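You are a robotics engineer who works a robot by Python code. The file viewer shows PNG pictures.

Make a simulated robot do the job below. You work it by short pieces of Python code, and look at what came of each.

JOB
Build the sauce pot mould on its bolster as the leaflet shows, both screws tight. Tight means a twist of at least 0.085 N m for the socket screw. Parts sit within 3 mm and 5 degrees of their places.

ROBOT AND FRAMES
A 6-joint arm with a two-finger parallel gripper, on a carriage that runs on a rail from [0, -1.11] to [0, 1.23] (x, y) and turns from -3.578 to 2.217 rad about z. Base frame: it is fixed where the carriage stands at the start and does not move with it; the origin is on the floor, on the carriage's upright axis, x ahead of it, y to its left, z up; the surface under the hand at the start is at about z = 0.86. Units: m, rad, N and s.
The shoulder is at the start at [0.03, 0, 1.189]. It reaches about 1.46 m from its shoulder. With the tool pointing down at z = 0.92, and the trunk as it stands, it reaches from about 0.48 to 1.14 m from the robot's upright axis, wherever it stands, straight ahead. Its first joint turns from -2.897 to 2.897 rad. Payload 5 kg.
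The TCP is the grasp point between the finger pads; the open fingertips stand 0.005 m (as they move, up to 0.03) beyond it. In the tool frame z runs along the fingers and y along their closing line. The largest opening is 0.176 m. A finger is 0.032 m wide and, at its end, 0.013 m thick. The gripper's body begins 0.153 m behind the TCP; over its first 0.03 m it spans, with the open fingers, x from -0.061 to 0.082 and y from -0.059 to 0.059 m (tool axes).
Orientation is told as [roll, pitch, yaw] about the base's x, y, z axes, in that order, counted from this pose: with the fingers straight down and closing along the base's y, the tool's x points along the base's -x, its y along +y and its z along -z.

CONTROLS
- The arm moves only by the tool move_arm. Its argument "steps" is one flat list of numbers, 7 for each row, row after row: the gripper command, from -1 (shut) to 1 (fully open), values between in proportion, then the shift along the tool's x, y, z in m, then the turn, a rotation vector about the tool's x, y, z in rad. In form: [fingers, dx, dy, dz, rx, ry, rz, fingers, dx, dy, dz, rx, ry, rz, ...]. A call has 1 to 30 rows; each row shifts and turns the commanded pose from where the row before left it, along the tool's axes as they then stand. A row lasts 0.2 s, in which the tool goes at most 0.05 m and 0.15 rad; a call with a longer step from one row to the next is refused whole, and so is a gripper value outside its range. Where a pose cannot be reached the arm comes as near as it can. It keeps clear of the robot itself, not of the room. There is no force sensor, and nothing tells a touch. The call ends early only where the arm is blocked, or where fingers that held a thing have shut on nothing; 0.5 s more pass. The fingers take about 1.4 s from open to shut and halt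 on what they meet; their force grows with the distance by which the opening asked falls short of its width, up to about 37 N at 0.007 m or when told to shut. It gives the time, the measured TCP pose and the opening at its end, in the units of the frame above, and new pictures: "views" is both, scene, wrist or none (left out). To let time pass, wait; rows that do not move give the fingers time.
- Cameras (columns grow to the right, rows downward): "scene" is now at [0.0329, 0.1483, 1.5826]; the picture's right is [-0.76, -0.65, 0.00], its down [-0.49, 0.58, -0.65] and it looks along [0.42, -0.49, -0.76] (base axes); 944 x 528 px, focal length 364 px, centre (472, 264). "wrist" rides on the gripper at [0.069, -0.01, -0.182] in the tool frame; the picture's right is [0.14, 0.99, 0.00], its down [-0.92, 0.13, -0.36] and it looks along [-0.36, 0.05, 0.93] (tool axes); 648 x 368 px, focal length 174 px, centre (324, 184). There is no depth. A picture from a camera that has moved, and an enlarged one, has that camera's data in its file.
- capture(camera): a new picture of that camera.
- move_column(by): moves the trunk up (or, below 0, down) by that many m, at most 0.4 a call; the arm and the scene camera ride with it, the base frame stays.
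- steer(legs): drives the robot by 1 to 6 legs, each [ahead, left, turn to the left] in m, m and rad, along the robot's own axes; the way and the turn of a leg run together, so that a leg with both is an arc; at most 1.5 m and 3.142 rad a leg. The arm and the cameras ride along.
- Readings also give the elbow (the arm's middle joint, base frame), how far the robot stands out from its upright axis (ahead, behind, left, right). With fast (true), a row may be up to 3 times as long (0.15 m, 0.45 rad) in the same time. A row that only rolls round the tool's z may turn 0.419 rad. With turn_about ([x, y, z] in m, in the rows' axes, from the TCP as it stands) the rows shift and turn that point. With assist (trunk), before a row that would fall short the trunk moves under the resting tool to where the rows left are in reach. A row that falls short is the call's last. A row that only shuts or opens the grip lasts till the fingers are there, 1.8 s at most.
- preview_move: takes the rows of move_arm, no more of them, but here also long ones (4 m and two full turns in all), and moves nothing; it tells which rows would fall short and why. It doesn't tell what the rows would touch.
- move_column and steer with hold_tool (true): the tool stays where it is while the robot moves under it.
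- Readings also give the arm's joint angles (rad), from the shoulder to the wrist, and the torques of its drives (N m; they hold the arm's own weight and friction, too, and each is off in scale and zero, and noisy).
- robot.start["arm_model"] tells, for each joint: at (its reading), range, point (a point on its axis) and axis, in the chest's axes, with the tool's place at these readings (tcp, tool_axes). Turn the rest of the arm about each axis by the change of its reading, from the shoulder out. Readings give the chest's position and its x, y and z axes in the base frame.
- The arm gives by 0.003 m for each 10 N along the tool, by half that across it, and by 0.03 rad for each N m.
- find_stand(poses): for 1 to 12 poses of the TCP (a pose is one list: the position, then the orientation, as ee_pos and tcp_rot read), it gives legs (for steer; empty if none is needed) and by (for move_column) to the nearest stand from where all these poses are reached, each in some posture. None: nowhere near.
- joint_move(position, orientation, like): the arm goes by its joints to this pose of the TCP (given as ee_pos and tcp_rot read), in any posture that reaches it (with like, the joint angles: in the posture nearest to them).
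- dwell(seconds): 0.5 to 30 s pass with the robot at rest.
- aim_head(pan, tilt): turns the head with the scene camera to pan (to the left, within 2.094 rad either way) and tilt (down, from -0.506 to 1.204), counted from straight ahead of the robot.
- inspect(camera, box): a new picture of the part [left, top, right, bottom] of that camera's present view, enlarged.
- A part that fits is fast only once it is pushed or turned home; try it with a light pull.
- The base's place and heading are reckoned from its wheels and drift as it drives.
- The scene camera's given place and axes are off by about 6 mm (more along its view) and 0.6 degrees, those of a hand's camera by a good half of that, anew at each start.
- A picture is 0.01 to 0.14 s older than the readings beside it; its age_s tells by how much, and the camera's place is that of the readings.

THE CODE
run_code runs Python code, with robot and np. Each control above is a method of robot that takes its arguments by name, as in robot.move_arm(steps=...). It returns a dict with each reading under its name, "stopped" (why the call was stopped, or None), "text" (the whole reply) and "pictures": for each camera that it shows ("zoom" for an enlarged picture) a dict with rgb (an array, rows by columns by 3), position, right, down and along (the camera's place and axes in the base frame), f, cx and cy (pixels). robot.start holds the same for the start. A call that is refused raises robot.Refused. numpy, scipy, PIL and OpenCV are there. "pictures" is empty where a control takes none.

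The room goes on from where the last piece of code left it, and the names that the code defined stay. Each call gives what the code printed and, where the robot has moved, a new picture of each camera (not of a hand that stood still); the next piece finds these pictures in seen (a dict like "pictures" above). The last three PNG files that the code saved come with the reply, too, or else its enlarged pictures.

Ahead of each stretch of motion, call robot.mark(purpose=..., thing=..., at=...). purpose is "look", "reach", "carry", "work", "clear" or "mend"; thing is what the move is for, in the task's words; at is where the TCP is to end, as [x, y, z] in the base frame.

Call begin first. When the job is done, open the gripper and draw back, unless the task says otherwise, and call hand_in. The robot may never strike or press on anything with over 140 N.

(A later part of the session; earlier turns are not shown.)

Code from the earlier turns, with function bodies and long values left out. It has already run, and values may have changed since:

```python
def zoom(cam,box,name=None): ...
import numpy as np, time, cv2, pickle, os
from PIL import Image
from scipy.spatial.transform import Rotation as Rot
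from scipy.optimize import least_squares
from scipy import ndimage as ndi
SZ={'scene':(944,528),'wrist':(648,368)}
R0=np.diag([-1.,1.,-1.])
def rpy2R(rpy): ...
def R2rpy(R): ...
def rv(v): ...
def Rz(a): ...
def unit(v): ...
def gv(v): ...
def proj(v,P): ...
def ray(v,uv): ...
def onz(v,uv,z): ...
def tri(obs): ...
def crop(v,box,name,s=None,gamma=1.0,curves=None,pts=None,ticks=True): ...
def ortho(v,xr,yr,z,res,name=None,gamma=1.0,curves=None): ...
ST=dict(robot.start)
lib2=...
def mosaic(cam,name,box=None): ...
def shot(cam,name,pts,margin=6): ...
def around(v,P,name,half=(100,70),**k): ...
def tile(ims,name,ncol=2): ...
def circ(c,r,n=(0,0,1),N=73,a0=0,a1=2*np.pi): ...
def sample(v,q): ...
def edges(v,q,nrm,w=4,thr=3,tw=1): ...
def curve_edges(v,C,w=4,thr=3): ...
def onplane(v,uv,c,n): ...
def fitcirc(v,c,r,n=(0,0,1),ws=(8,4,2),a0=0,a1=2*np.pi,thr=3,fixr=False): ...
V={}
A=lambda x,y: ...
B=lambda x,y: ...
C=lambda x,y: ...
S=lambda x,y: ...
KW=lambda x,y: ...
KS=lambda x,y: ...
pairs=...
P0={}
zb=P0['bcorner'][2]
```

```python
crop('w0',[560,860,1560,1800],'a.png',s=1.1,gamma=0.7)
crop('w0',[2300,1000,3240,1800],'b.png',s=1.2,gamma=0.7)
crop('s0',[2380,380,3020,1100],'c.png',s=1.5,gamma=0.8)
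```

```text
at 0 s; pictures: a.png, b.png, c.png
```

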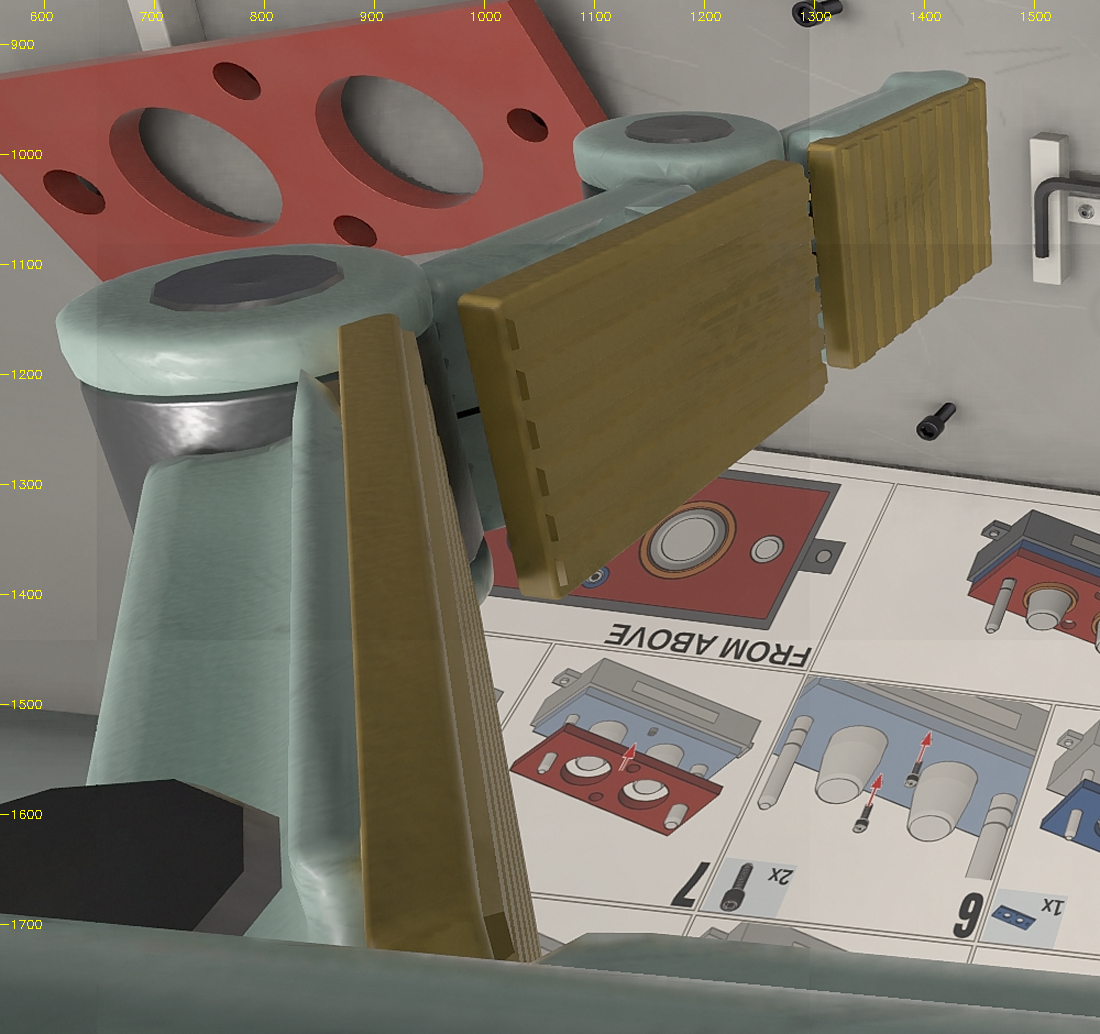

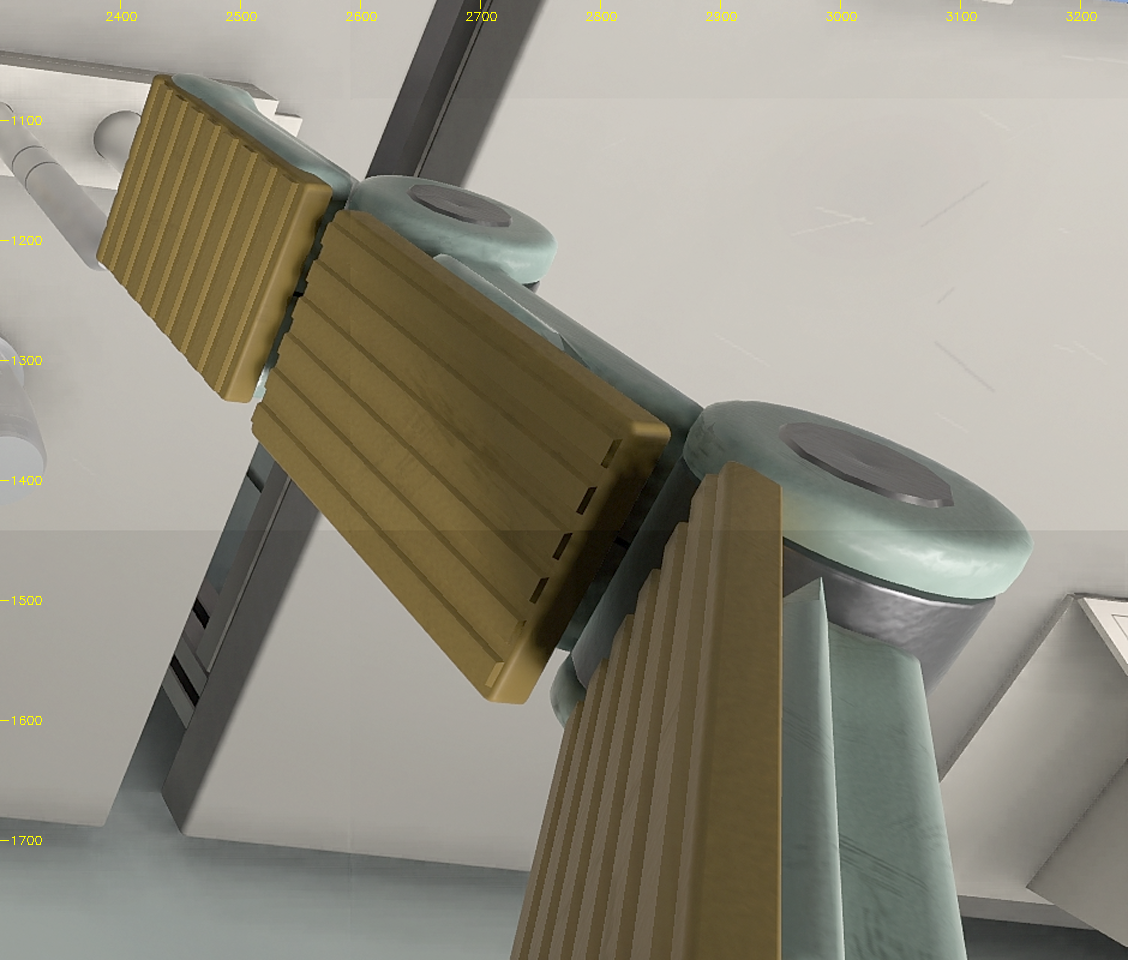

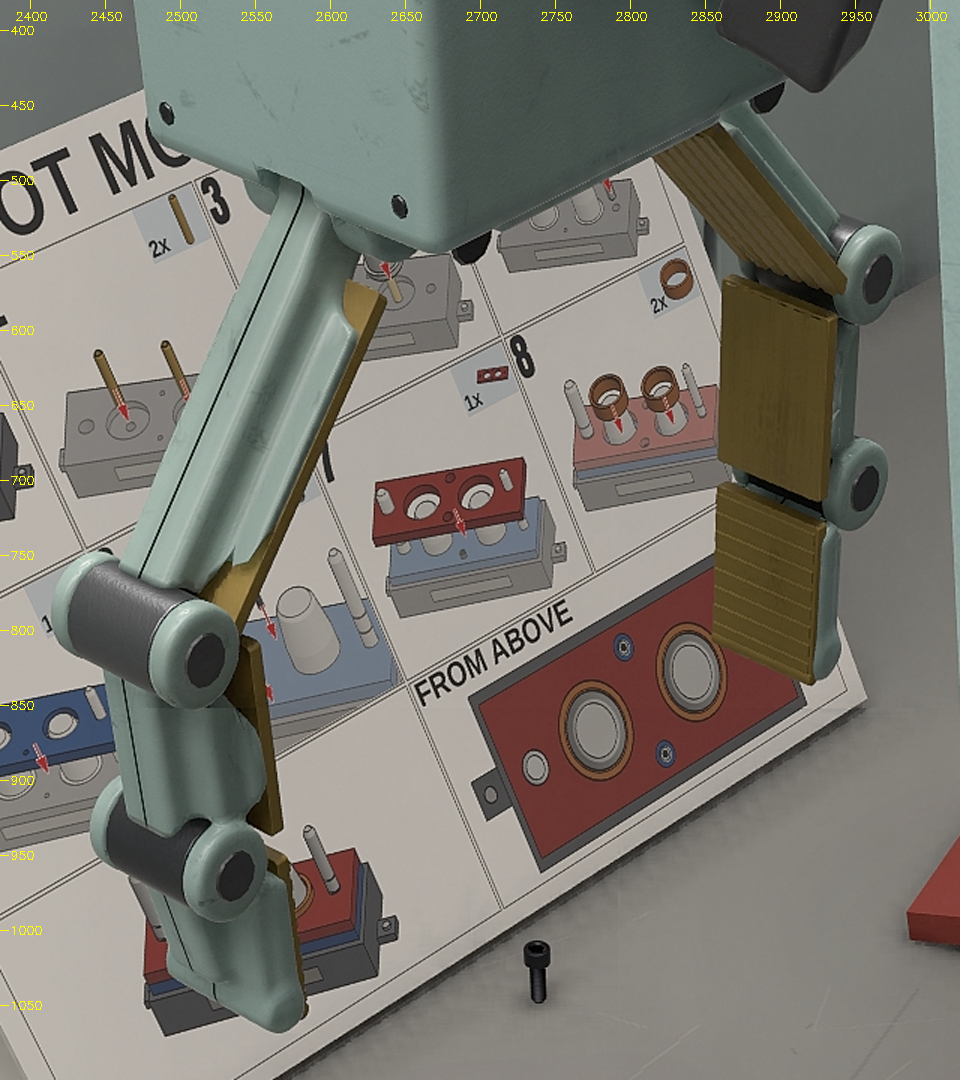

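```python
FL=lambda x,y:(560+x/1.1,860+y/1.1); FR=lambda x,y:(2300+x/1.2,1000+y/1.2)
Rt=rpy2R([0,0,0]); pt=np.array([0.5007,-0.3484,1.148])
v=V['w0']
vt=dict(v); vt['p']=Rt.T@(v['p']-pt); vt['R']=Rt.T@v['R']
print(vt['p'],vt['R'].T)
for nm,q,y in [('L tip near',FL(985,80),-.088),('L tip far',FL(992,265),-.088),('L base near',FL(835,143),-.088),('L base far',FL(858,367),-.088),('L mid top near',FL(500,303),-.088),('L mid top far',FL(570,597),-.088),
  ('R tip near',FR(153,78),.088),('R tip far',FR(97,258),.088),('R base near',FR(303,185),.088),('R base far',FR(224,400),.088),('R mid top near',FR(628,424),.088),('R mid top far',FR(486,697),.088)]:
    print(nm,onplane(vt,q,[0,y,0],[0,1,0]))
for nm,q in [('Lj2',FL(680,129)),('Lj1',FL(247,283)),('Rj2',FR(460,206)),('Rj1',FR(866,464))]:
    print(nm,[onplane(vt,q,[x,0,0],[1,0,0]) for x in (0.018,0.020,0.022)])
crop('w0',[2180,460,2700,800],'a.png',s=2)
crop('s0',[2500,1400,3100,2060],'b.png',s=1.6)
crop('s0',[2950,740,3750,1240],'c.png',s=1.5)
```

```text
[ 0.0676 -0.0104 -0.181 ] [[ 0.139   0.9903  0.0001]
 [-0.9236  0.1296 -0.3607]
 [-0.3572  0.05    0.9327]]
L tip near [ 0.0191 -0.088  -0.0034]
L tip far [-0.0123 -0.088  -0.0027]
L base near [ 0.0201 -0.088  -0.0451]
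L base far [-0.011  -0.088  -0.0438]
L mid top near [ 0.0198 -0.088  -0.0943]
L mid top far [-0.0104 -0.088  -0.093 ]
R tip near [0.017  0.088  0.0043]
R tip far [-0.0143  0.088   0.0035]
R base near [ 0.0176  0.088  -0.0384]
R base far [-0.0135  0.088  -0.039 ]
R mid top near [ 0.018   0.088  -0.0897]
R mid top far [-0.0128  0.088  -0.0898]
Lj2 [array([ 0.018 , -0.109 , -0.0415]), array([ 0.02  , -0.105 , -0.0471]), array([ 0.022 , -0.1011, -0.0527])]
Lj1 [array([ 0.018 , -0.1095, -0.093 ]), array([ 0.02  , -0.1055, -0.0965]), array([ 0.022 , -0.1015, -0.1001])]
Rj2 [array([ 0.018 ,  0.1075, -0.0395]), array([ 0.02  ,  0.1027, -0.0452]), array([ 0.022 ,  0.098 , -0.0509])]
Rj1 [array([ 0.018 ,  0.1078, -0.0916]), array([ 0.02  ,  0.103 , -0.0952]), array([ 0.022 ,  0.0982, -0.0988])]
at 0 s; pictures: a.png, b.png, c.png
```

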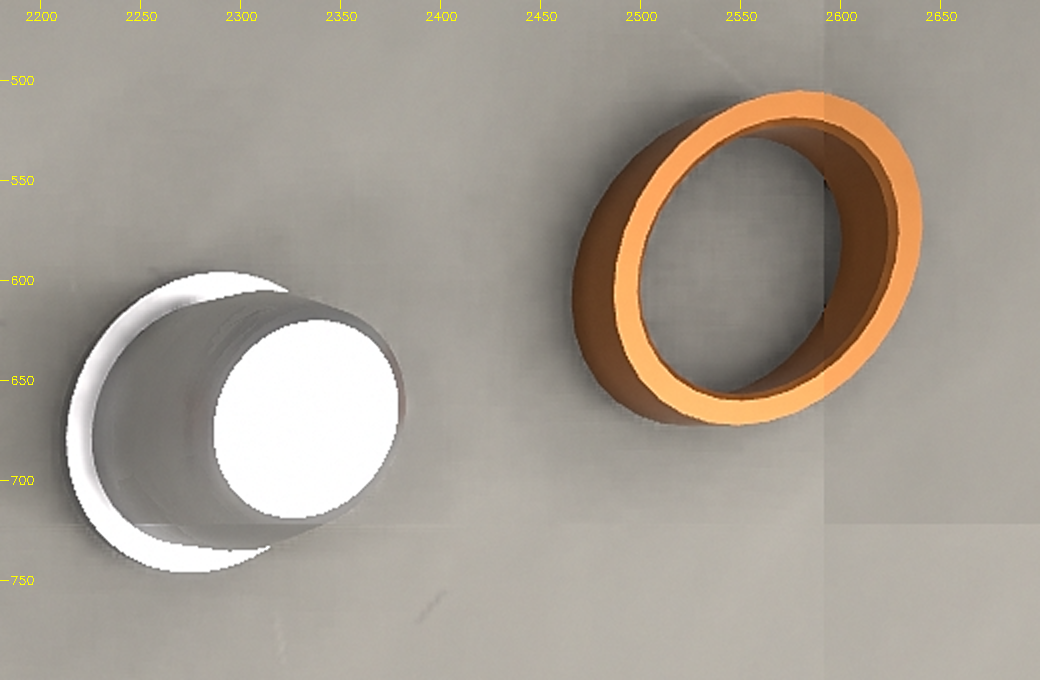

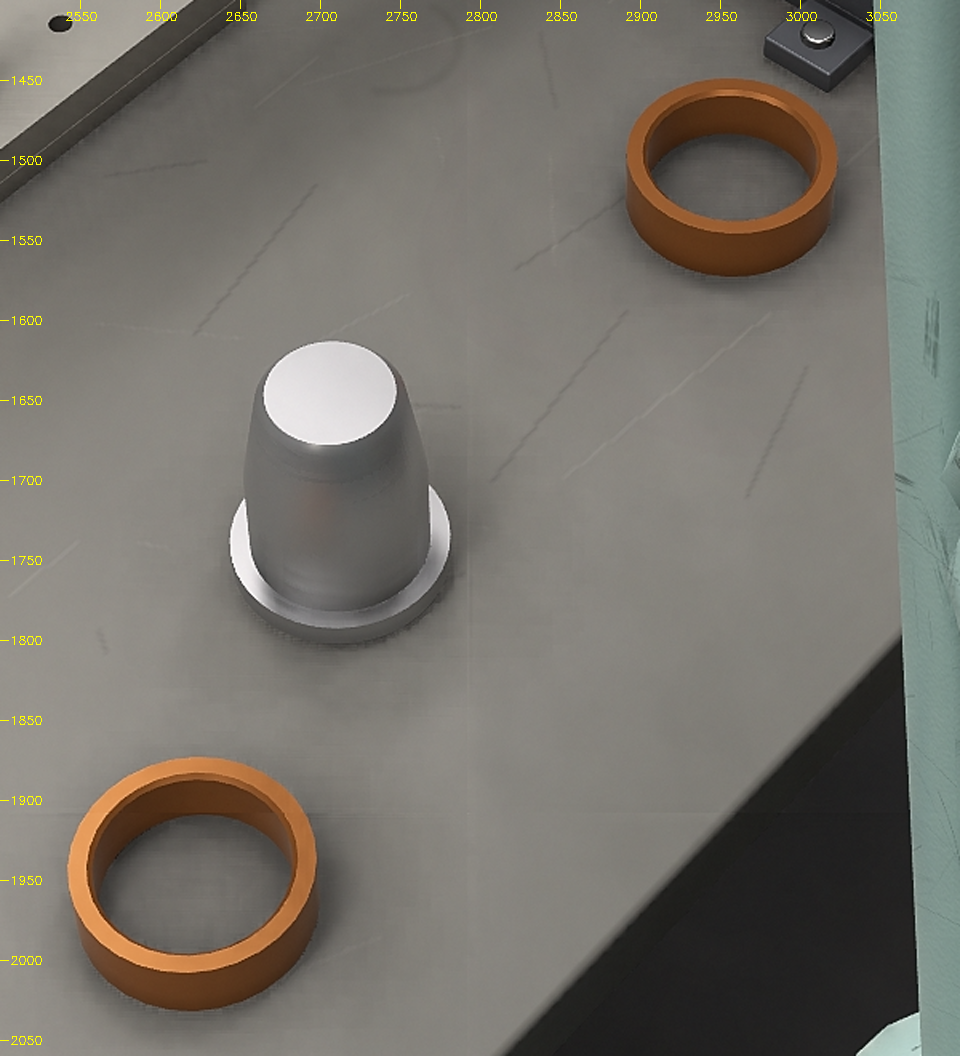

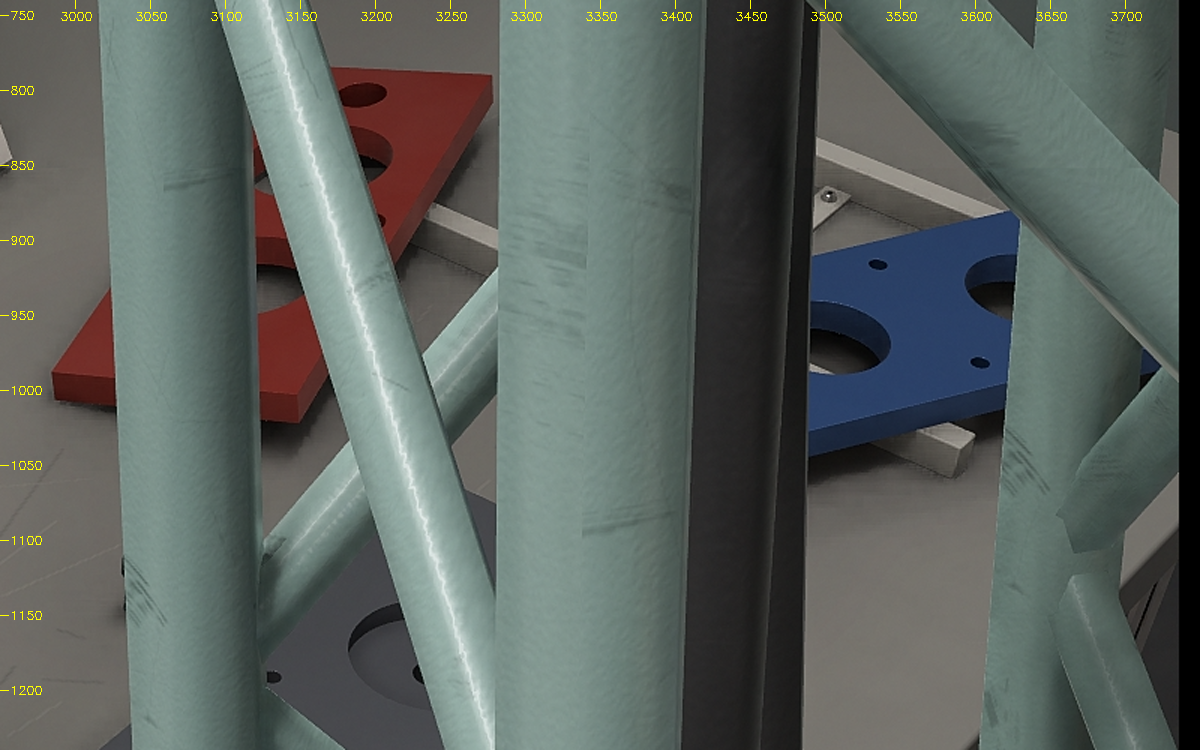

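```python
print(onz('w0',[2180+768/2,460+257/2],0.883), onz('w0',[2180+306/2,460+419/2],0.928))
print('blue',onz('w0',[[350/.9,247/.9],[324/.9,411/.9]],0.895),'red',onz('w0',[[698/.9,840/.9],[794/.9,963/.9]],0.893))
print('screws',onz('w0',[[1291,872],[1405,1250]],0.888))
h=-np.pi/2
poses=[[0.405,-0.224,0.92,0,0,h],[0.363,-0.13,0.895,0,0,h],[0.40,-0.915,0.905,0,0,h],[0.40,-0.915,1.0,0,0,h],[0.62,-0.82,0.905,0,0,h],[0.71,-0.153,0.92,0,0,h]]
print(robot.find_stand(poses=poses)['text'])
print(robot.find_stand(poses=[poses[0]]+poses[2:])['text'])
r=robot.preview_move(steps=[0,-0.083,0.09,0.1,0,0,1.57]); print(r)
```

```text
[ 0.3609 -0.1288  0.883 ] [ 0.4043 -0.2239  0.928 ]
blue [[ 0.3732 -0.9015  0.895 ]
 [ 0.4317 -0.9328  0.895 ]] red [[ 0.5922 -0.8321  0.893 ]
 [ 0.6492 -0.8013  0.893 ]]
screws [[ 0.5373 -0.6185  0.888 ]
 [ 0.7118 -0.5796  0.888 ]]
legs: [[-0.0001, -0.45, 0.0]]
by: 0.0
legs: [[-0.0001, -0.45, 0.0]]
by: 0.0
{'stopped': None, 'text': 'every row is in reach', 'every row is in reach': '', 'pictures': {}}
at 0 s; pictures: scene, wrist
```

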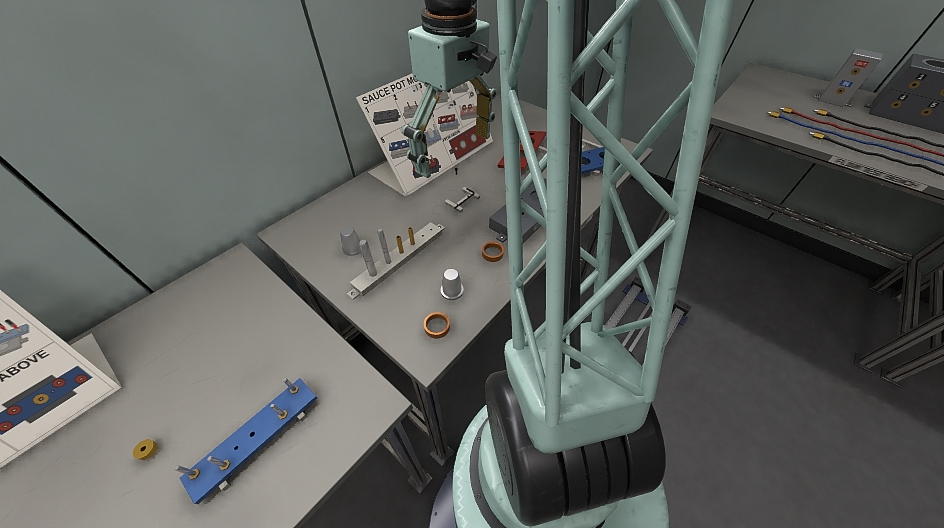

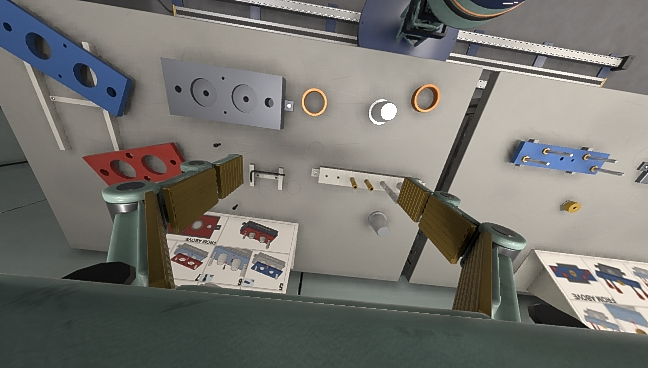

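```python
bp=[[0.42,-0.48,0.95,0,0,h],[0.42,-0.68,0.95,0,0,h],[0.388,-0.58,0.95,0,0,h]]
print(robot.find_stand(poses=poses+bp)['text'])
print(robot.find_stand(poses=[poses[0]]+poses[2:]+bp)['text'])
p0=np.array(ST['ee_pos']); sh=np.array([0.03,0]); d=unit(p0[:2]-sh)
for z in (0.895,0.92,1.0,1.06):
    out=[]
    for rad in (0.40,0.41,0.42,0.43,0.44,0.45,1.06,1.07,1.08,1.09,1.10,1.11,1.12):
        tgt=np.r_[sh+d*rad,z]; dl=R0.T@(tgt-p0)
        t=robot.preview_move(steps=[1,*dl,0,0,0])['text']
        out.append((rad,t.startswith('every')))
    print(z,out)
print(t)
```

```text
legs: [[-0.0001, -0.45, 0.0], [0.0, 0.0, 1.047]]
by: -0.1
legs: [[0.0, -0.0753, 0.0], [0.0, 0.0, 0.262]]
by: -0.1
0.895 [(0.4, False), (0.41, False), (0.42, False), (0.43, False), (0.44, True), (0.45, True), (1.06, True), (1.07, True), (1.08, True), (1.09, True), (1.1, True), (1.11, True), (1.12, True)]
0.92 [(0.4, False), (0.41, False), (0.42, False), (0.43, False), (0.44, True), (0.45, True), (1.06, True), (1.07, True), (1.08, True), (1.09, True), (1.1, True), (1.11, True), (1.12, True)]
1.0 [(0.4, False), (0.41, False), (0.42, True), (0.43, True), (0.44, True), (0.45, True), (1.06, True), (1.07, True), (1.08, True), (1.09, True), (1.1, True), (1.11, True), (1.12, False)]
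1.06 [(0.4, True), (0.41, True), (0.42, True), (0.43, True), (0.44, True), (0.45, True), (1.06, True), (1.07, True), (1.08, True), (1.09, True), (1.1, True), (1.11, False), (1.12, False)]
would fall short: row 1 (row 1: the arm is stretched; short by 0.016 m and 0.0 rad; the last pose is in reach with the trunk moved by 0.1 m; with assist the robot looks for a place from which the rows are in reach)
at 0 s; pictures: scene, wrist
```

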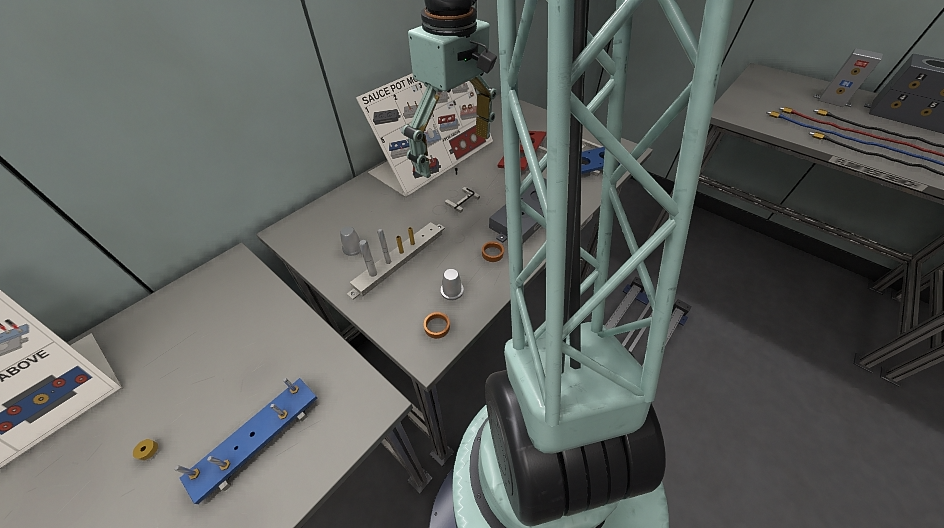

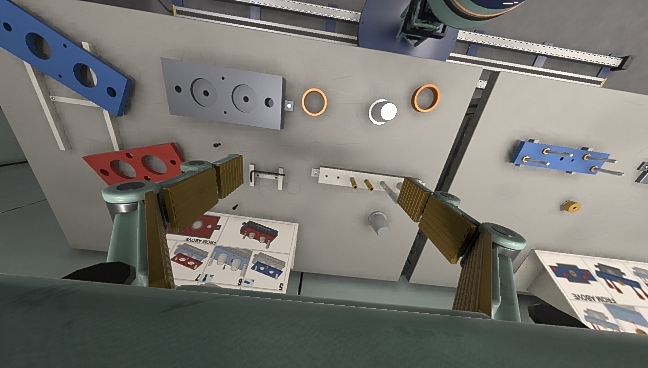

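```python
LOG=[]
def upd(r):
    ST.update({k:v for k,v in r.items() if k!='pictures'}); LOG.append({k:v for k,v in r.items() if k!='pictures'}); return r
robot.mark(purpose='reach',thing='first brass tube',at=[0.584,-0.259,0.95])
r=upd(robot.steer(legs=[[0,0.11,0],[0,0,-1.0]],hold_tool=True)); print(r['text'])
```

```text
t: 11.3
ee_pos: [0.4959, -0.3546, 1.1473]
tcp_rot: [0.004, -0.001, -0.012]
width: 0.1761
joint angles: [-0.272, 0.377, 0.0, 1.965, 0.003, 0.801, -0.73]
joint torques: [-4.13, -65.47, 0.5, -25.24, -0.79, -0.03, -0.94]
elbow: [0.2232, -0.106, 1.7768]
trunk travel left (down, up): [-0.156, 0.194]
robot x, y, heading: [0.002, 0.1106, -1.014]
stands out: [1.299, 1.217, 0.832, 0.883]
chest position: [-0.0003, 0.1067, 1.1887]
chest axes: [[0.5304, -0.8477, 0.0001], [0.8477, 0.5304, 0.0], [0.0, 0.0001, 1.0]]
head pan, tilt: [-0.862, 0.862]
at 11 s; pictures: scene, wrist
```

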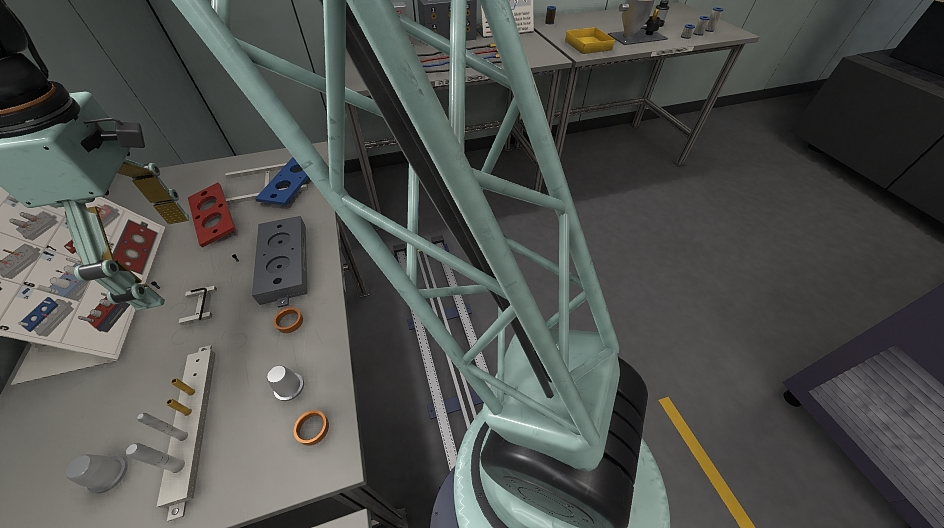

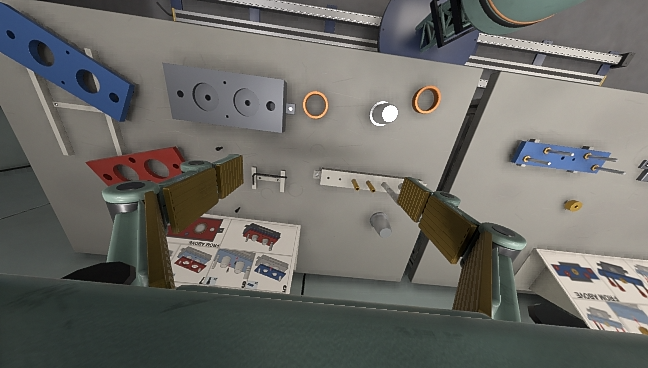

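```python
robot.mark(purpose='look',thing='leaflet and bolster',at=list(ST['ee_pos']))
r=upd(robot.aim_head(pan=-0.25,tilt=0.82)); print(r['text'])
mosaic('wrist','w1',[0,0,540,300])
mosaic('scene','s1',[100,60,724,500])
for n in ('w1','s1'): print(V[n]['p'],V[n]['R'].T)
crop('s1',[700,400,3700,3000],'a.png',s=0.4)
```

```text
t: 12.7
ee_pos: [0.4959, -0.3548, 1.1472]
tcp_rot: [0.004, -0.001, -0.012]
width: 0.1761
joint angles: [-0.272, 0.377, 0.0, 1.965, 0.003, 0.801, -0.73]
joint torques: [-4.2, -65.71, 0.44, -25.79, -0.57, 0.13, -0.91]
elbow: [0.2244, -0.108, 1.7775]
trunk travel left (down, up): [-0.156, 0.194]
robot x, y, heading: [0.002, 0.1106, -1.014]
stands out: [1.299, 1.217, 0.832, 0.883]
chest position: [-0.0003, 0.1066, 1.1887]
chest axes: [[0.5304, -0.8477, 0.0], [0.8477, 0.5304, 0.0], [0.0, 0.0, 1.0]]
head pan, tilt: [-0.25, 0.82]
[ 0.4274 -0.3631  1.3293] [[-0.1256  0.9921  0.0027]
 [ 0.9249  0.1161  0.3621]
 [ 0.3589  0.0479 -0.9321]]
[0.193  0.1568 1.5862] [[-0.9526 -0.3043  0.    ]
 [-0.2224  0.6963 -0.6824]
 [ 0.2076 -0.6501 -0.7309]]
at 13 s; pictures: scene, wrist, a.png
```

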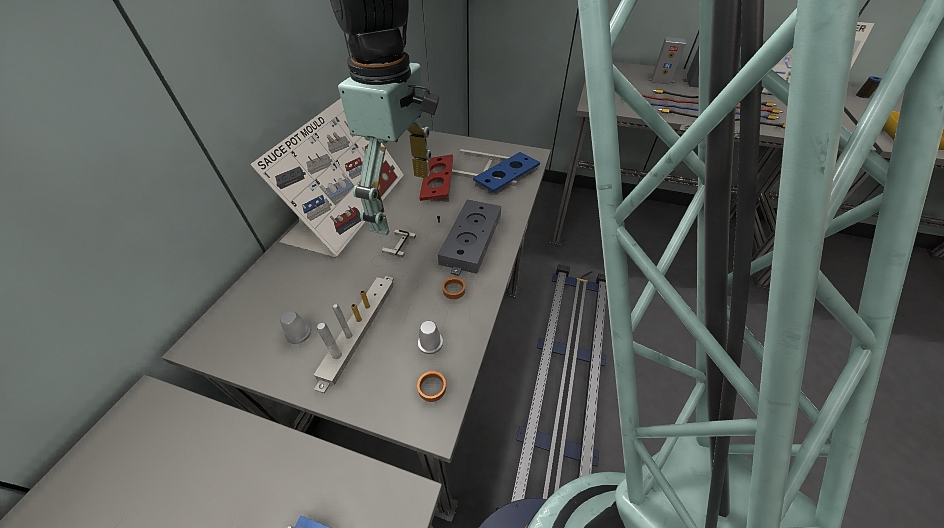

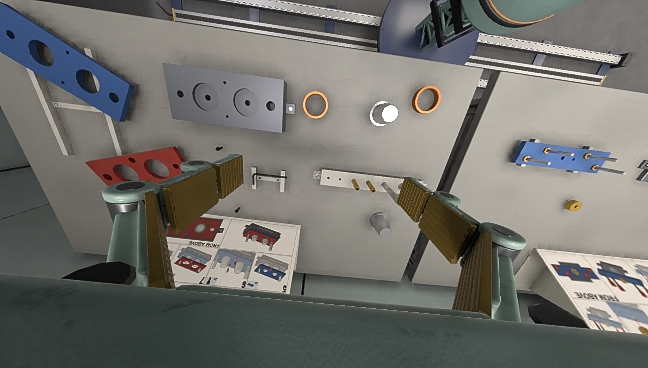

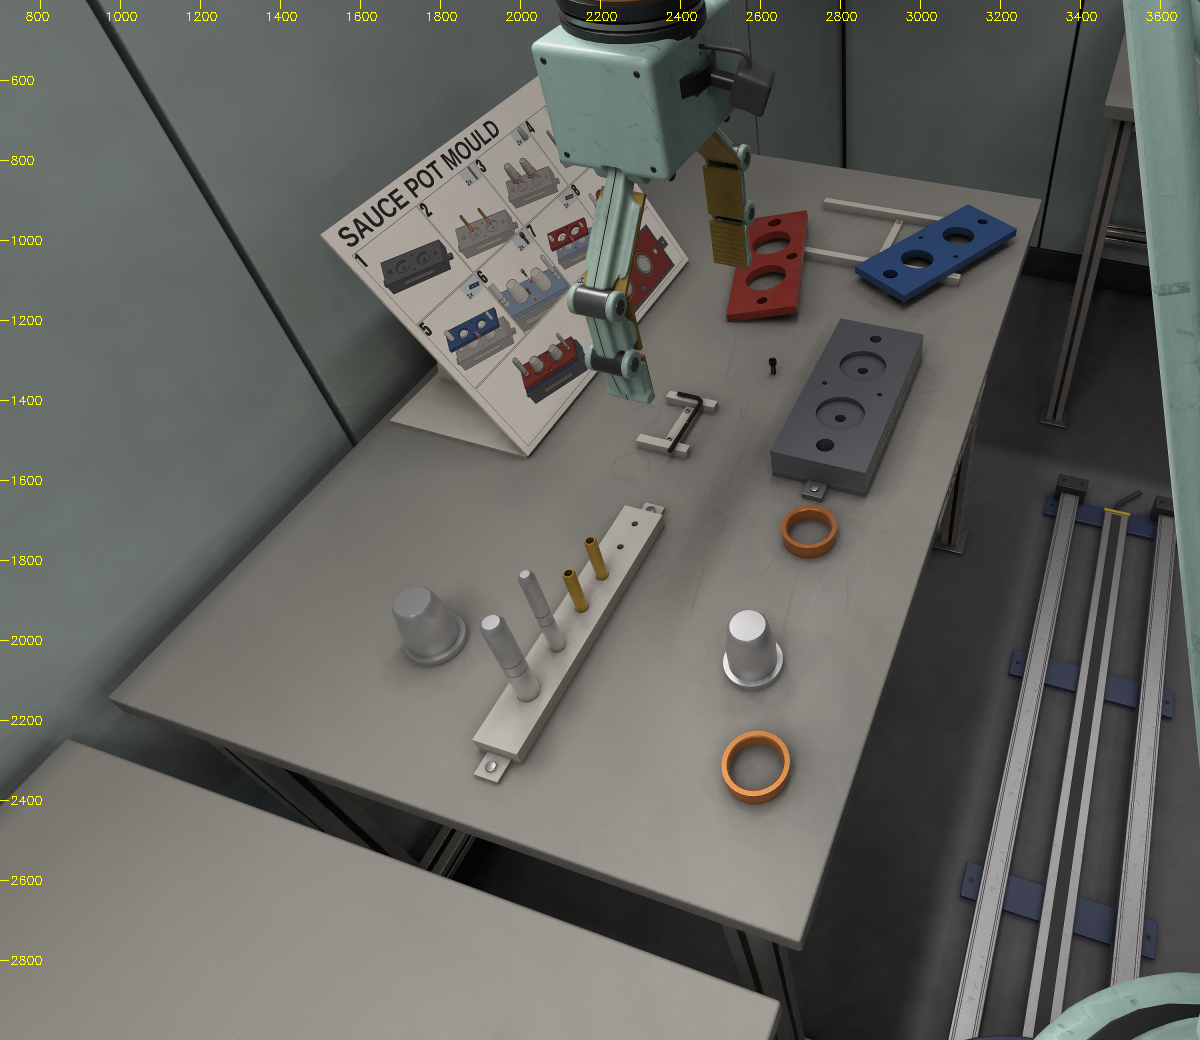

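```python
BL=onz('s1',[2020,1540],0.867); BR=onz('s1',[2422,1050],0.867)
TL=onplane('s1',[1503,985],BL,BR-BL); print(BL,BR,TL)
def leaflet(v,name,u0=0,u1=1,w0=0,w1=1,W=1300):
    H=int(W*np.linalg.norm(TL-BL)*(w1-w0)/np.linalg.norm(BR-BL)/(u1-u0))
    U,Wv=np.meshgrid(np.linspace(u0,u1,W),np.linspace(w0,w1,H))
    P=TL+U[...,None]*(BR-BL)+Wv[...,None]*(BL-TL)
    q=proj(v,P).astype(np.float32)-0.5
    Image.fromarray(cv2.remap(gv(v)['img'],q[...,0],q[...,1],cv2.INTER_CUBIC)).save(name)
leaflet('s1','a.png')
leaflet('w1','b.png',0,0.8,0.3,1)
crop('s1',[2480,860,3280,1680],'c.png',s=1.4)
```

```text
[ 0.761  -0.3957  0.867 ] [ 0.7552 -0.8164  0.867 ] [ 0.9104 -0.3977  1.1265]
at 13 s; pictures: a.png, b.png, c.png
```

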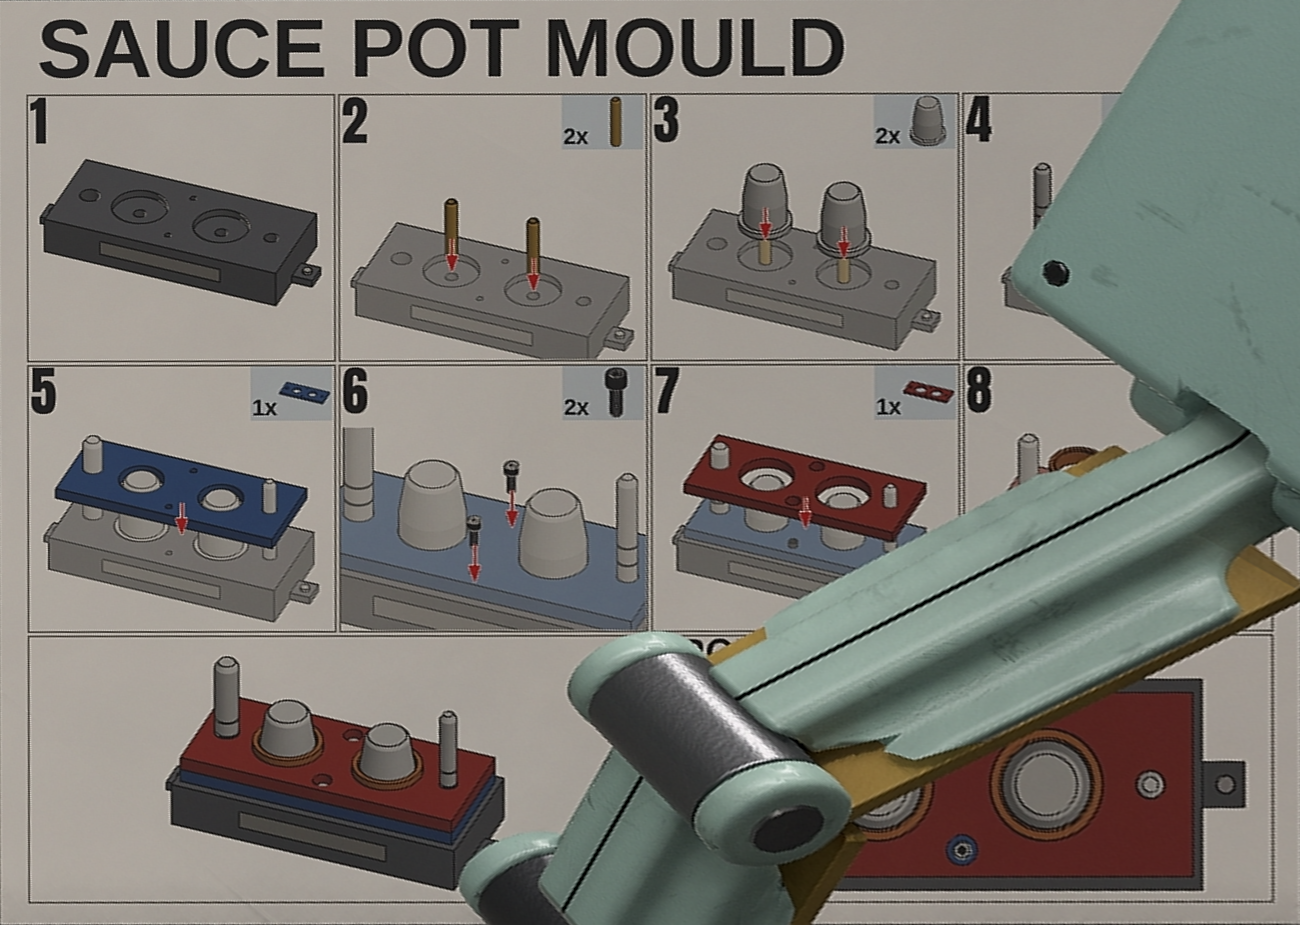

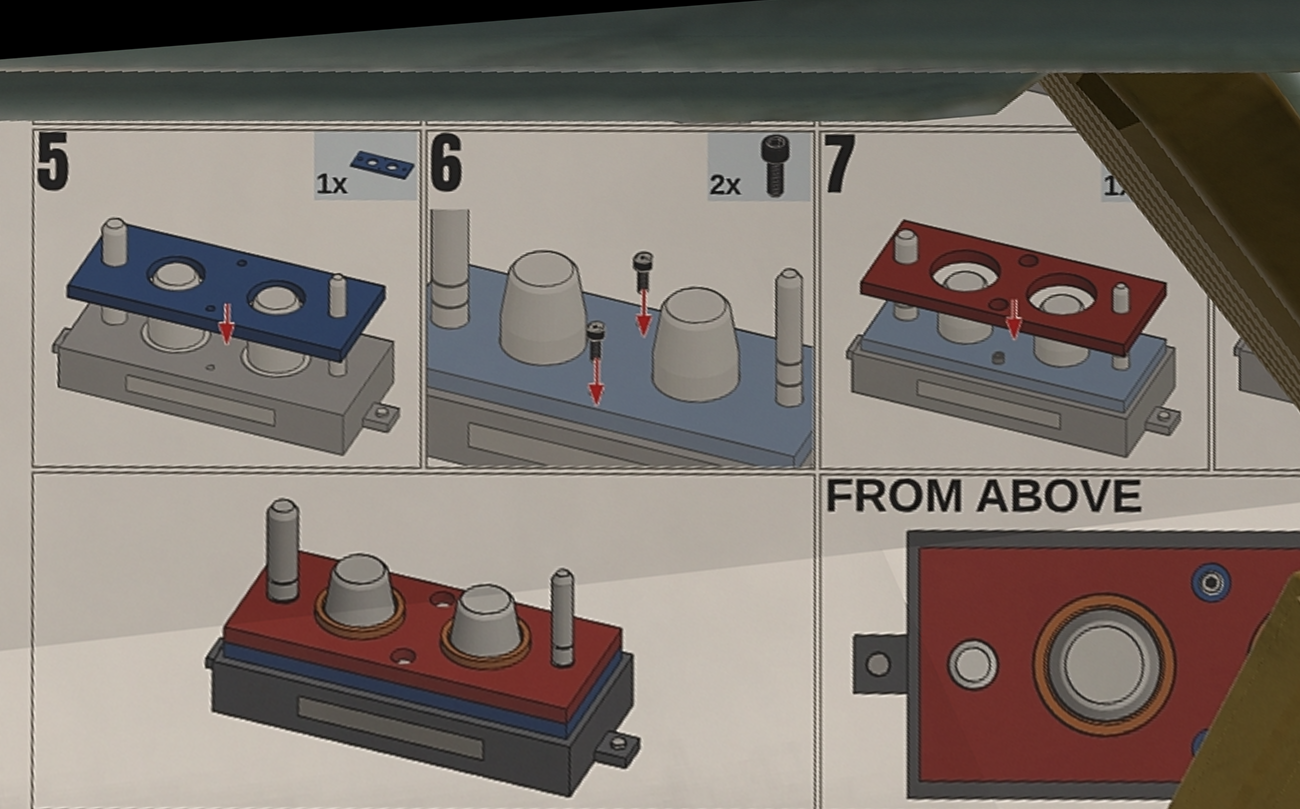

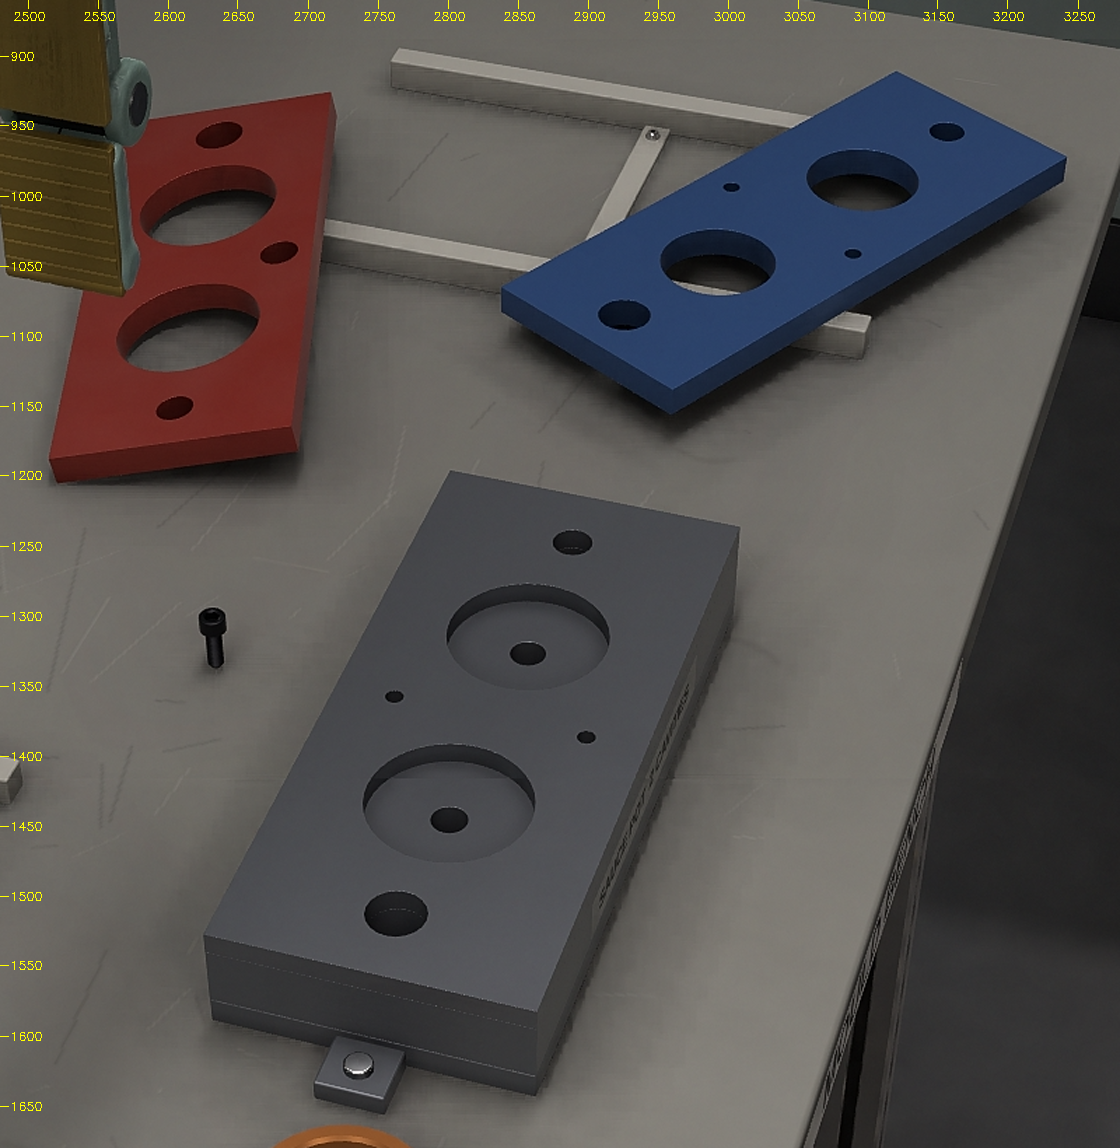

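```python
lib3=r'''
AM=robot.start['arm_model']
def fk(q):
    R=np.eye(3); t=np.zeros(3); ax=[]; pt=[]
    for i in range(7):
        a=np.array(AM['axis'][i],float); p=np.array(AM['point'][i],float)
        if np.linalg.norm(a)<0.5: ax.append(np.zeros(3)); pt.append(np.zeros(3)); continue
        a=unit(a); ax.append(R@a); pt.append(R@p+t)
        Ri=rv(a*(q[i]-AM['at'][i])); t=R@(p-Ri@p)+t; R=R@Ri
    Rb=Rz(BASE['h']); P=Rb@(R@np.array(AM['tcp'])+t)+BASE['p']
    ax=np.array(ax)@Rb.T; pt=np.array(pt)@Rb.T+BASE['p']
    J=np.vstack([np.cross(ax,P-pt).T,ax.T])
    return P,Rb@R@np.array(AM['tool_axes']).T,J
def g_of(w): return float(np.clip(2*w/0.176-1,-1,1))
def Ry(yaw): return Rz(yaw)@R0
def rows_of(poses,widths):
    p,R=CMD['p'],CMD['R']; rows=[]
    for (q,Q),w in zip(poses,widths):
        rows.append([g_of(w),*(R.T@(q-p)),*Rot.from_matrix(R.T@Q).as_rotvec()]); p,R=q,Q
    return rows
def plan(wps,R=None,w=None,v=0.04,wv=0.13,blend=0.04,rot=(0,1),wat=0.0,acc=3,turn=None,nmin=1):
    """smooth path through the waypoints; turn and finger change on the way"""
    P=[CMD['p']]+[np.array(x,float) for x in np.atleast_2d(wps)]; pts=[P[0]]
    for i in range(1,len(P)-1):
        a,b,c=P[i-1],P[i],P[i+1]; bl=blend[i-1] if np.ndim(blend) else blend
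        la,lc=np.linalg.norm(a-b),np.linalg.norm(c-b)
        s=b+unit(a-b)*min(bl,la*(0.5 if i>1 else 1)); e=b+unit(c-b)*min(bl,lc*(0.5 if i<len(P)-2 else 1))
        pts+=[(1-t)**2*s+2*t*(1-t)*b+t*t*e for t in np.linspace(0,1,20)]
    pts=np.array(pts+[P[-1]]); s=np.r_[0,np.cumsum(np.linalg.norm(np.diff(pts,axis=0),axis=1)+1e-12)]
    u=np.linspace(0,1,600); D=np.stack([np.interp(u*s[-1],s,pts[:,k]) for k in range(3)],-1)
    dr=np.array(turn,float) if turn is not None else (np.zeros(3) if R is None else Rot.from_matrix(R@CMD['R'].T).as_rotvec())
    fr=np.clip((u-rot[0])/(rot[1]-rot[0]),0,1); fr=0.6*fr+0.4*fr*fr*(3-2*fr) if rot!=(0,1) else fr
    c=np.r_[0,np.cumsum(np.maximum(np.linalg.norm(np.diff(D,axis=0),axis=1)/v,np.diff(fr)*np.linalg.norm(dr)/wv)+1e-12)]
    n=nmin
    while True:
        k=np.arange(n); sp=np.minimum(1,np.minimum(k+0.6,n-k-0.4)/acc)
        if sp.sum()>=c[-1]: break
        n+=1
    uu=np.interp(np.cumsum(sp)/sp.sum()*c[-1],c,u)
    poses=[(np.array([np.interp(x,u,D[:,k]) for k in range(3)]),rv(dr*np.interp(x,u,fr))@CMD['R']) for x in uu]
    widths=[CMD['w'] if (w is None or x<wat) else w for x in uu]
    return poses,widths
def state(r=None):
    P,R,J=fk(ST['joint angles'])
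    print('t',ST['t'],'cmd',CMD['p'],R2rpy(CMD['R']),'| ee-cmd mm',np.round((np.array(ST['ee_pos'])-CMD['p'])*1e3,1),'fk-cmd',np.round((P-CMD['p'])*1e3,1),'mrad',np.round(Rot.from_matrix(R@CMD['R'].T).as_rotvec()*1e3,1),'w',ST['width'],'stop',ST['stopped'])
    print('   q',ST['joint angles'],'tau',ST['joint torques'],'trunk',ST['trunk travel left (down, up)'])
def run(pw,preview=True,quiet=False,**kw):
    poses,widths=pw
    for i in range(0,len(poses),30):
        rows=rows_of(poses[i:i+30],widths[i:i+30]); flat=[float(x) for r in rows for x in r]
        if preview:
            t=robot.preview_move(steps=flat)['text']
            if not t.startswith('every'): raise RuntimeError(t)
        r=upd(robot.move_arm(steps=flat,**kw))
        CMD['p'],CMD['R']=poses[i:i+30][-1]; CMD['w']=widths[i:i+30][-1]; LOG[-1]['cmd']=dict(CMD); ST['cmd']=dict(CMD)
        if r['stopped']: print(r['text']); state(); raise RuntimeError('stopped: '+str(r['stopped']))
    if not quiet: state()
    return r
def go(wps,**k): return run(plan(wps,**k))
def grip(w,**k): return run(([(CMD['p'],CMD['R'])],[w]),preview=False,**k)
'''
open('lib3.py','w').write(lib3); exec(lib3)
BASE={'h':np.arctan2(-0.8477,0.5304),'p':np.array([0,0.1075,1.1888])}
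RM=np.array(AM['tool_axes'])@V['w0']['R0']
P,R,J=fk(ST['joint angles']); print(BASE,P,R2rpy(R),R2rpy(V['w1']['R0']@RM.T))
CMD={'p':P.copy(),'R':Ry(R2rpy(R)[2]),'w':0.176}
pw=plan([[0.57,-0.275,1.06],[0.584,-0.261,1.0]],R=Ry(-np.pi/2),w=0.04,blend=0.06,rot=(0,1))
print(len(pw[0])); print(np.array(rows_of(*pw)))
print(robot.preview_move(steps=[float(x) for r in rows_of(*pw) for x in r])['text'])
```

```text
{'h': np.float64(-1.0116987923609426), 'p': array([0.    , 0.1075, 1.1888])} [ 0.496  -0.355   1.1476] [ 0.0025 -0.0005 -0.0118] [ 0.0028 -0.0011 -0.0134]
15
[[-0.5455 -0.0017  0.0019  0.0021  0.      0.      0.0256]
 [-0.5455 -0.0044  0.0052  0.0055  0.      0.      0.0682]
 [-0.5455 -0.0066  0.0089  0.0089  0.      0.      0.1107]
 [-0.5455 -0.0065  0.011   0.0103  0.      0.      0.1278]
 [-0.5455 -0.005   0.0117  0.0103  0.      0.      0.1278]
 [-0.5455 -0.0035  0.0123  0.0103  0.      0.      0.1278]
 [-0.5455 -0.0018  0.0124  0.0105  0.      0.      0.1278]
 [-0.5455 -0.0003  0.0117  0.0114  0.      0.      0.1278]
 [-0.5455  0.0011  0.0107  0.0123  0.      0.      0.1278]
 [-0.5455  0.0022  0.0095  0.0132  0.      0.      0.1278]
 [-0.5455  0.0029  0.008   0.014   0.      0.      0.1278]
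 [-0.5455  0.0034  0.0066  0.0146  0.      0.      0.1278]
 [-0.5455  0.003   0.0045  0.0131  0.      0.      0.1107]
 [-0.5455  0.0019  0.0022  0.0082  0.      0.      0.0682]
 [-0.5455  0.0007  0.0007  0.0031  0.      0.      0.0256]]
every row is in reach
at 13 s; pictures: scene, wrist
```

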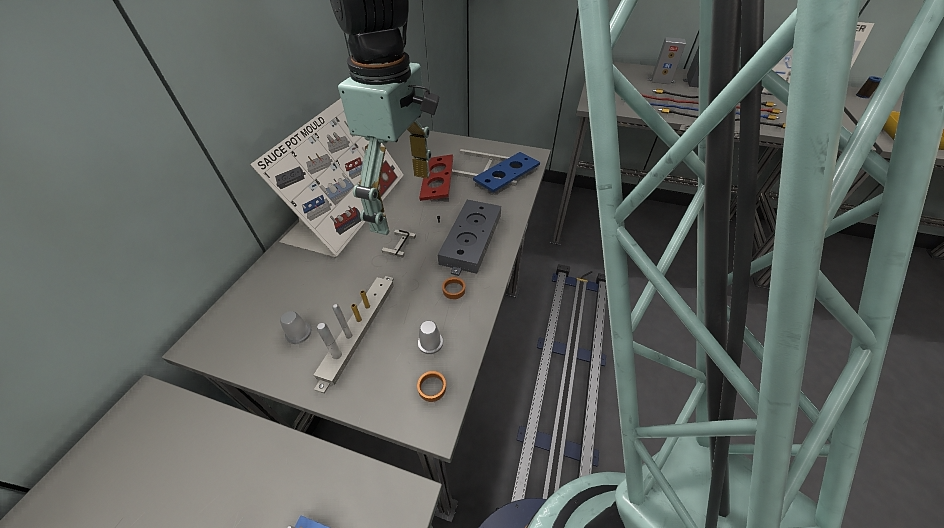

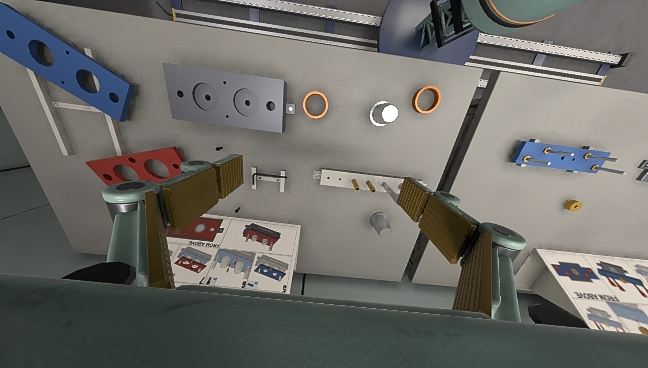

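```python
CMD['R']=rpy2R([0.003,-0.001,-0.0125])
robot.mark(purpose='reach',thing='first brass tube',at=[0.584,-0.261,0.94])
go([[0.57,-0.275,1.06],[0.582,-0.262,1.0]],R=Ry(-np.pi/2),w=0.04,blend=0.06)
mosaic('wrist','w2',[0,0,648,300])
mosaic('scene','s2',[240,60,552,412])
print(V['w2']['p'],R2rpy(V['w2']['R0']@RM.T),V['s2']['p'],V['s2']['R'].T)
print(ST['text'])
crop('w2',[900,300,3300,1800],'a.png',s=0.55)
```

```text
t 16.1 cmd [ 0.582 -0.262  1.   ] [ 0.      0.     -1.5708] | ee-cmd mm [0.3 1.2 1.3] fk-cmd [-1.5  0.4  1.3] mrad [4.1 3.7 4.5] w 0.0395 stop None
   q [-0.464, 0.56, 0.0, 2.044, 0.003, 0.543, 1.016] tau [-4.13, -75.17, 0.81, -20.52, -0.53, 0.01, -0.97] trunk [-0.156, 0.194]
[ 0.5726 -0.1926  1.1828] [-0.0012  0.0032 -1.5678] [0.1931 0.1569 1.5862] [[-0.9525 -0.3044  0.0001]
 [-0.2225  0.6962 -0.6825]
 [ 0.2077 -0.6501 -0.7309]]
t: 16.1
ee_pos: [0.5823, -0.2608, 1.0013]
tcp_rot: [-0.004, 0.003, -1.566]
width: 0.0395
joint angles: [-0.464, 0.56, 0.0, 2.044, 0.003, 0.543, 1.016]
joint torques: [-4.13, -75.17, 0.81, -20.52, -0.53, 0.01, -0.97]
elbow: [0.343, -0.118, 1.7153]
joints allow a turn about the tool's z of: [1.92, -4.014]
trunk travel left (down, up): [-0.156, 0.194]
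robot x, y, heading: [0.002, 0.1106, -1.014]
stands out: [1.299, 1.217, 0.832, 0.883]
chest position: [-0.0002, 0.1067, 1.1887]
chest axes: [[0.5304, -0.8477, 0.0], [0.8477, 0.5304, -0.0001], [0.0001, 0.0001, 1.0]]
head pan, tilt: [-0.25, 0.82]
at 16 s; pictures: scene, wrist, a.png
```

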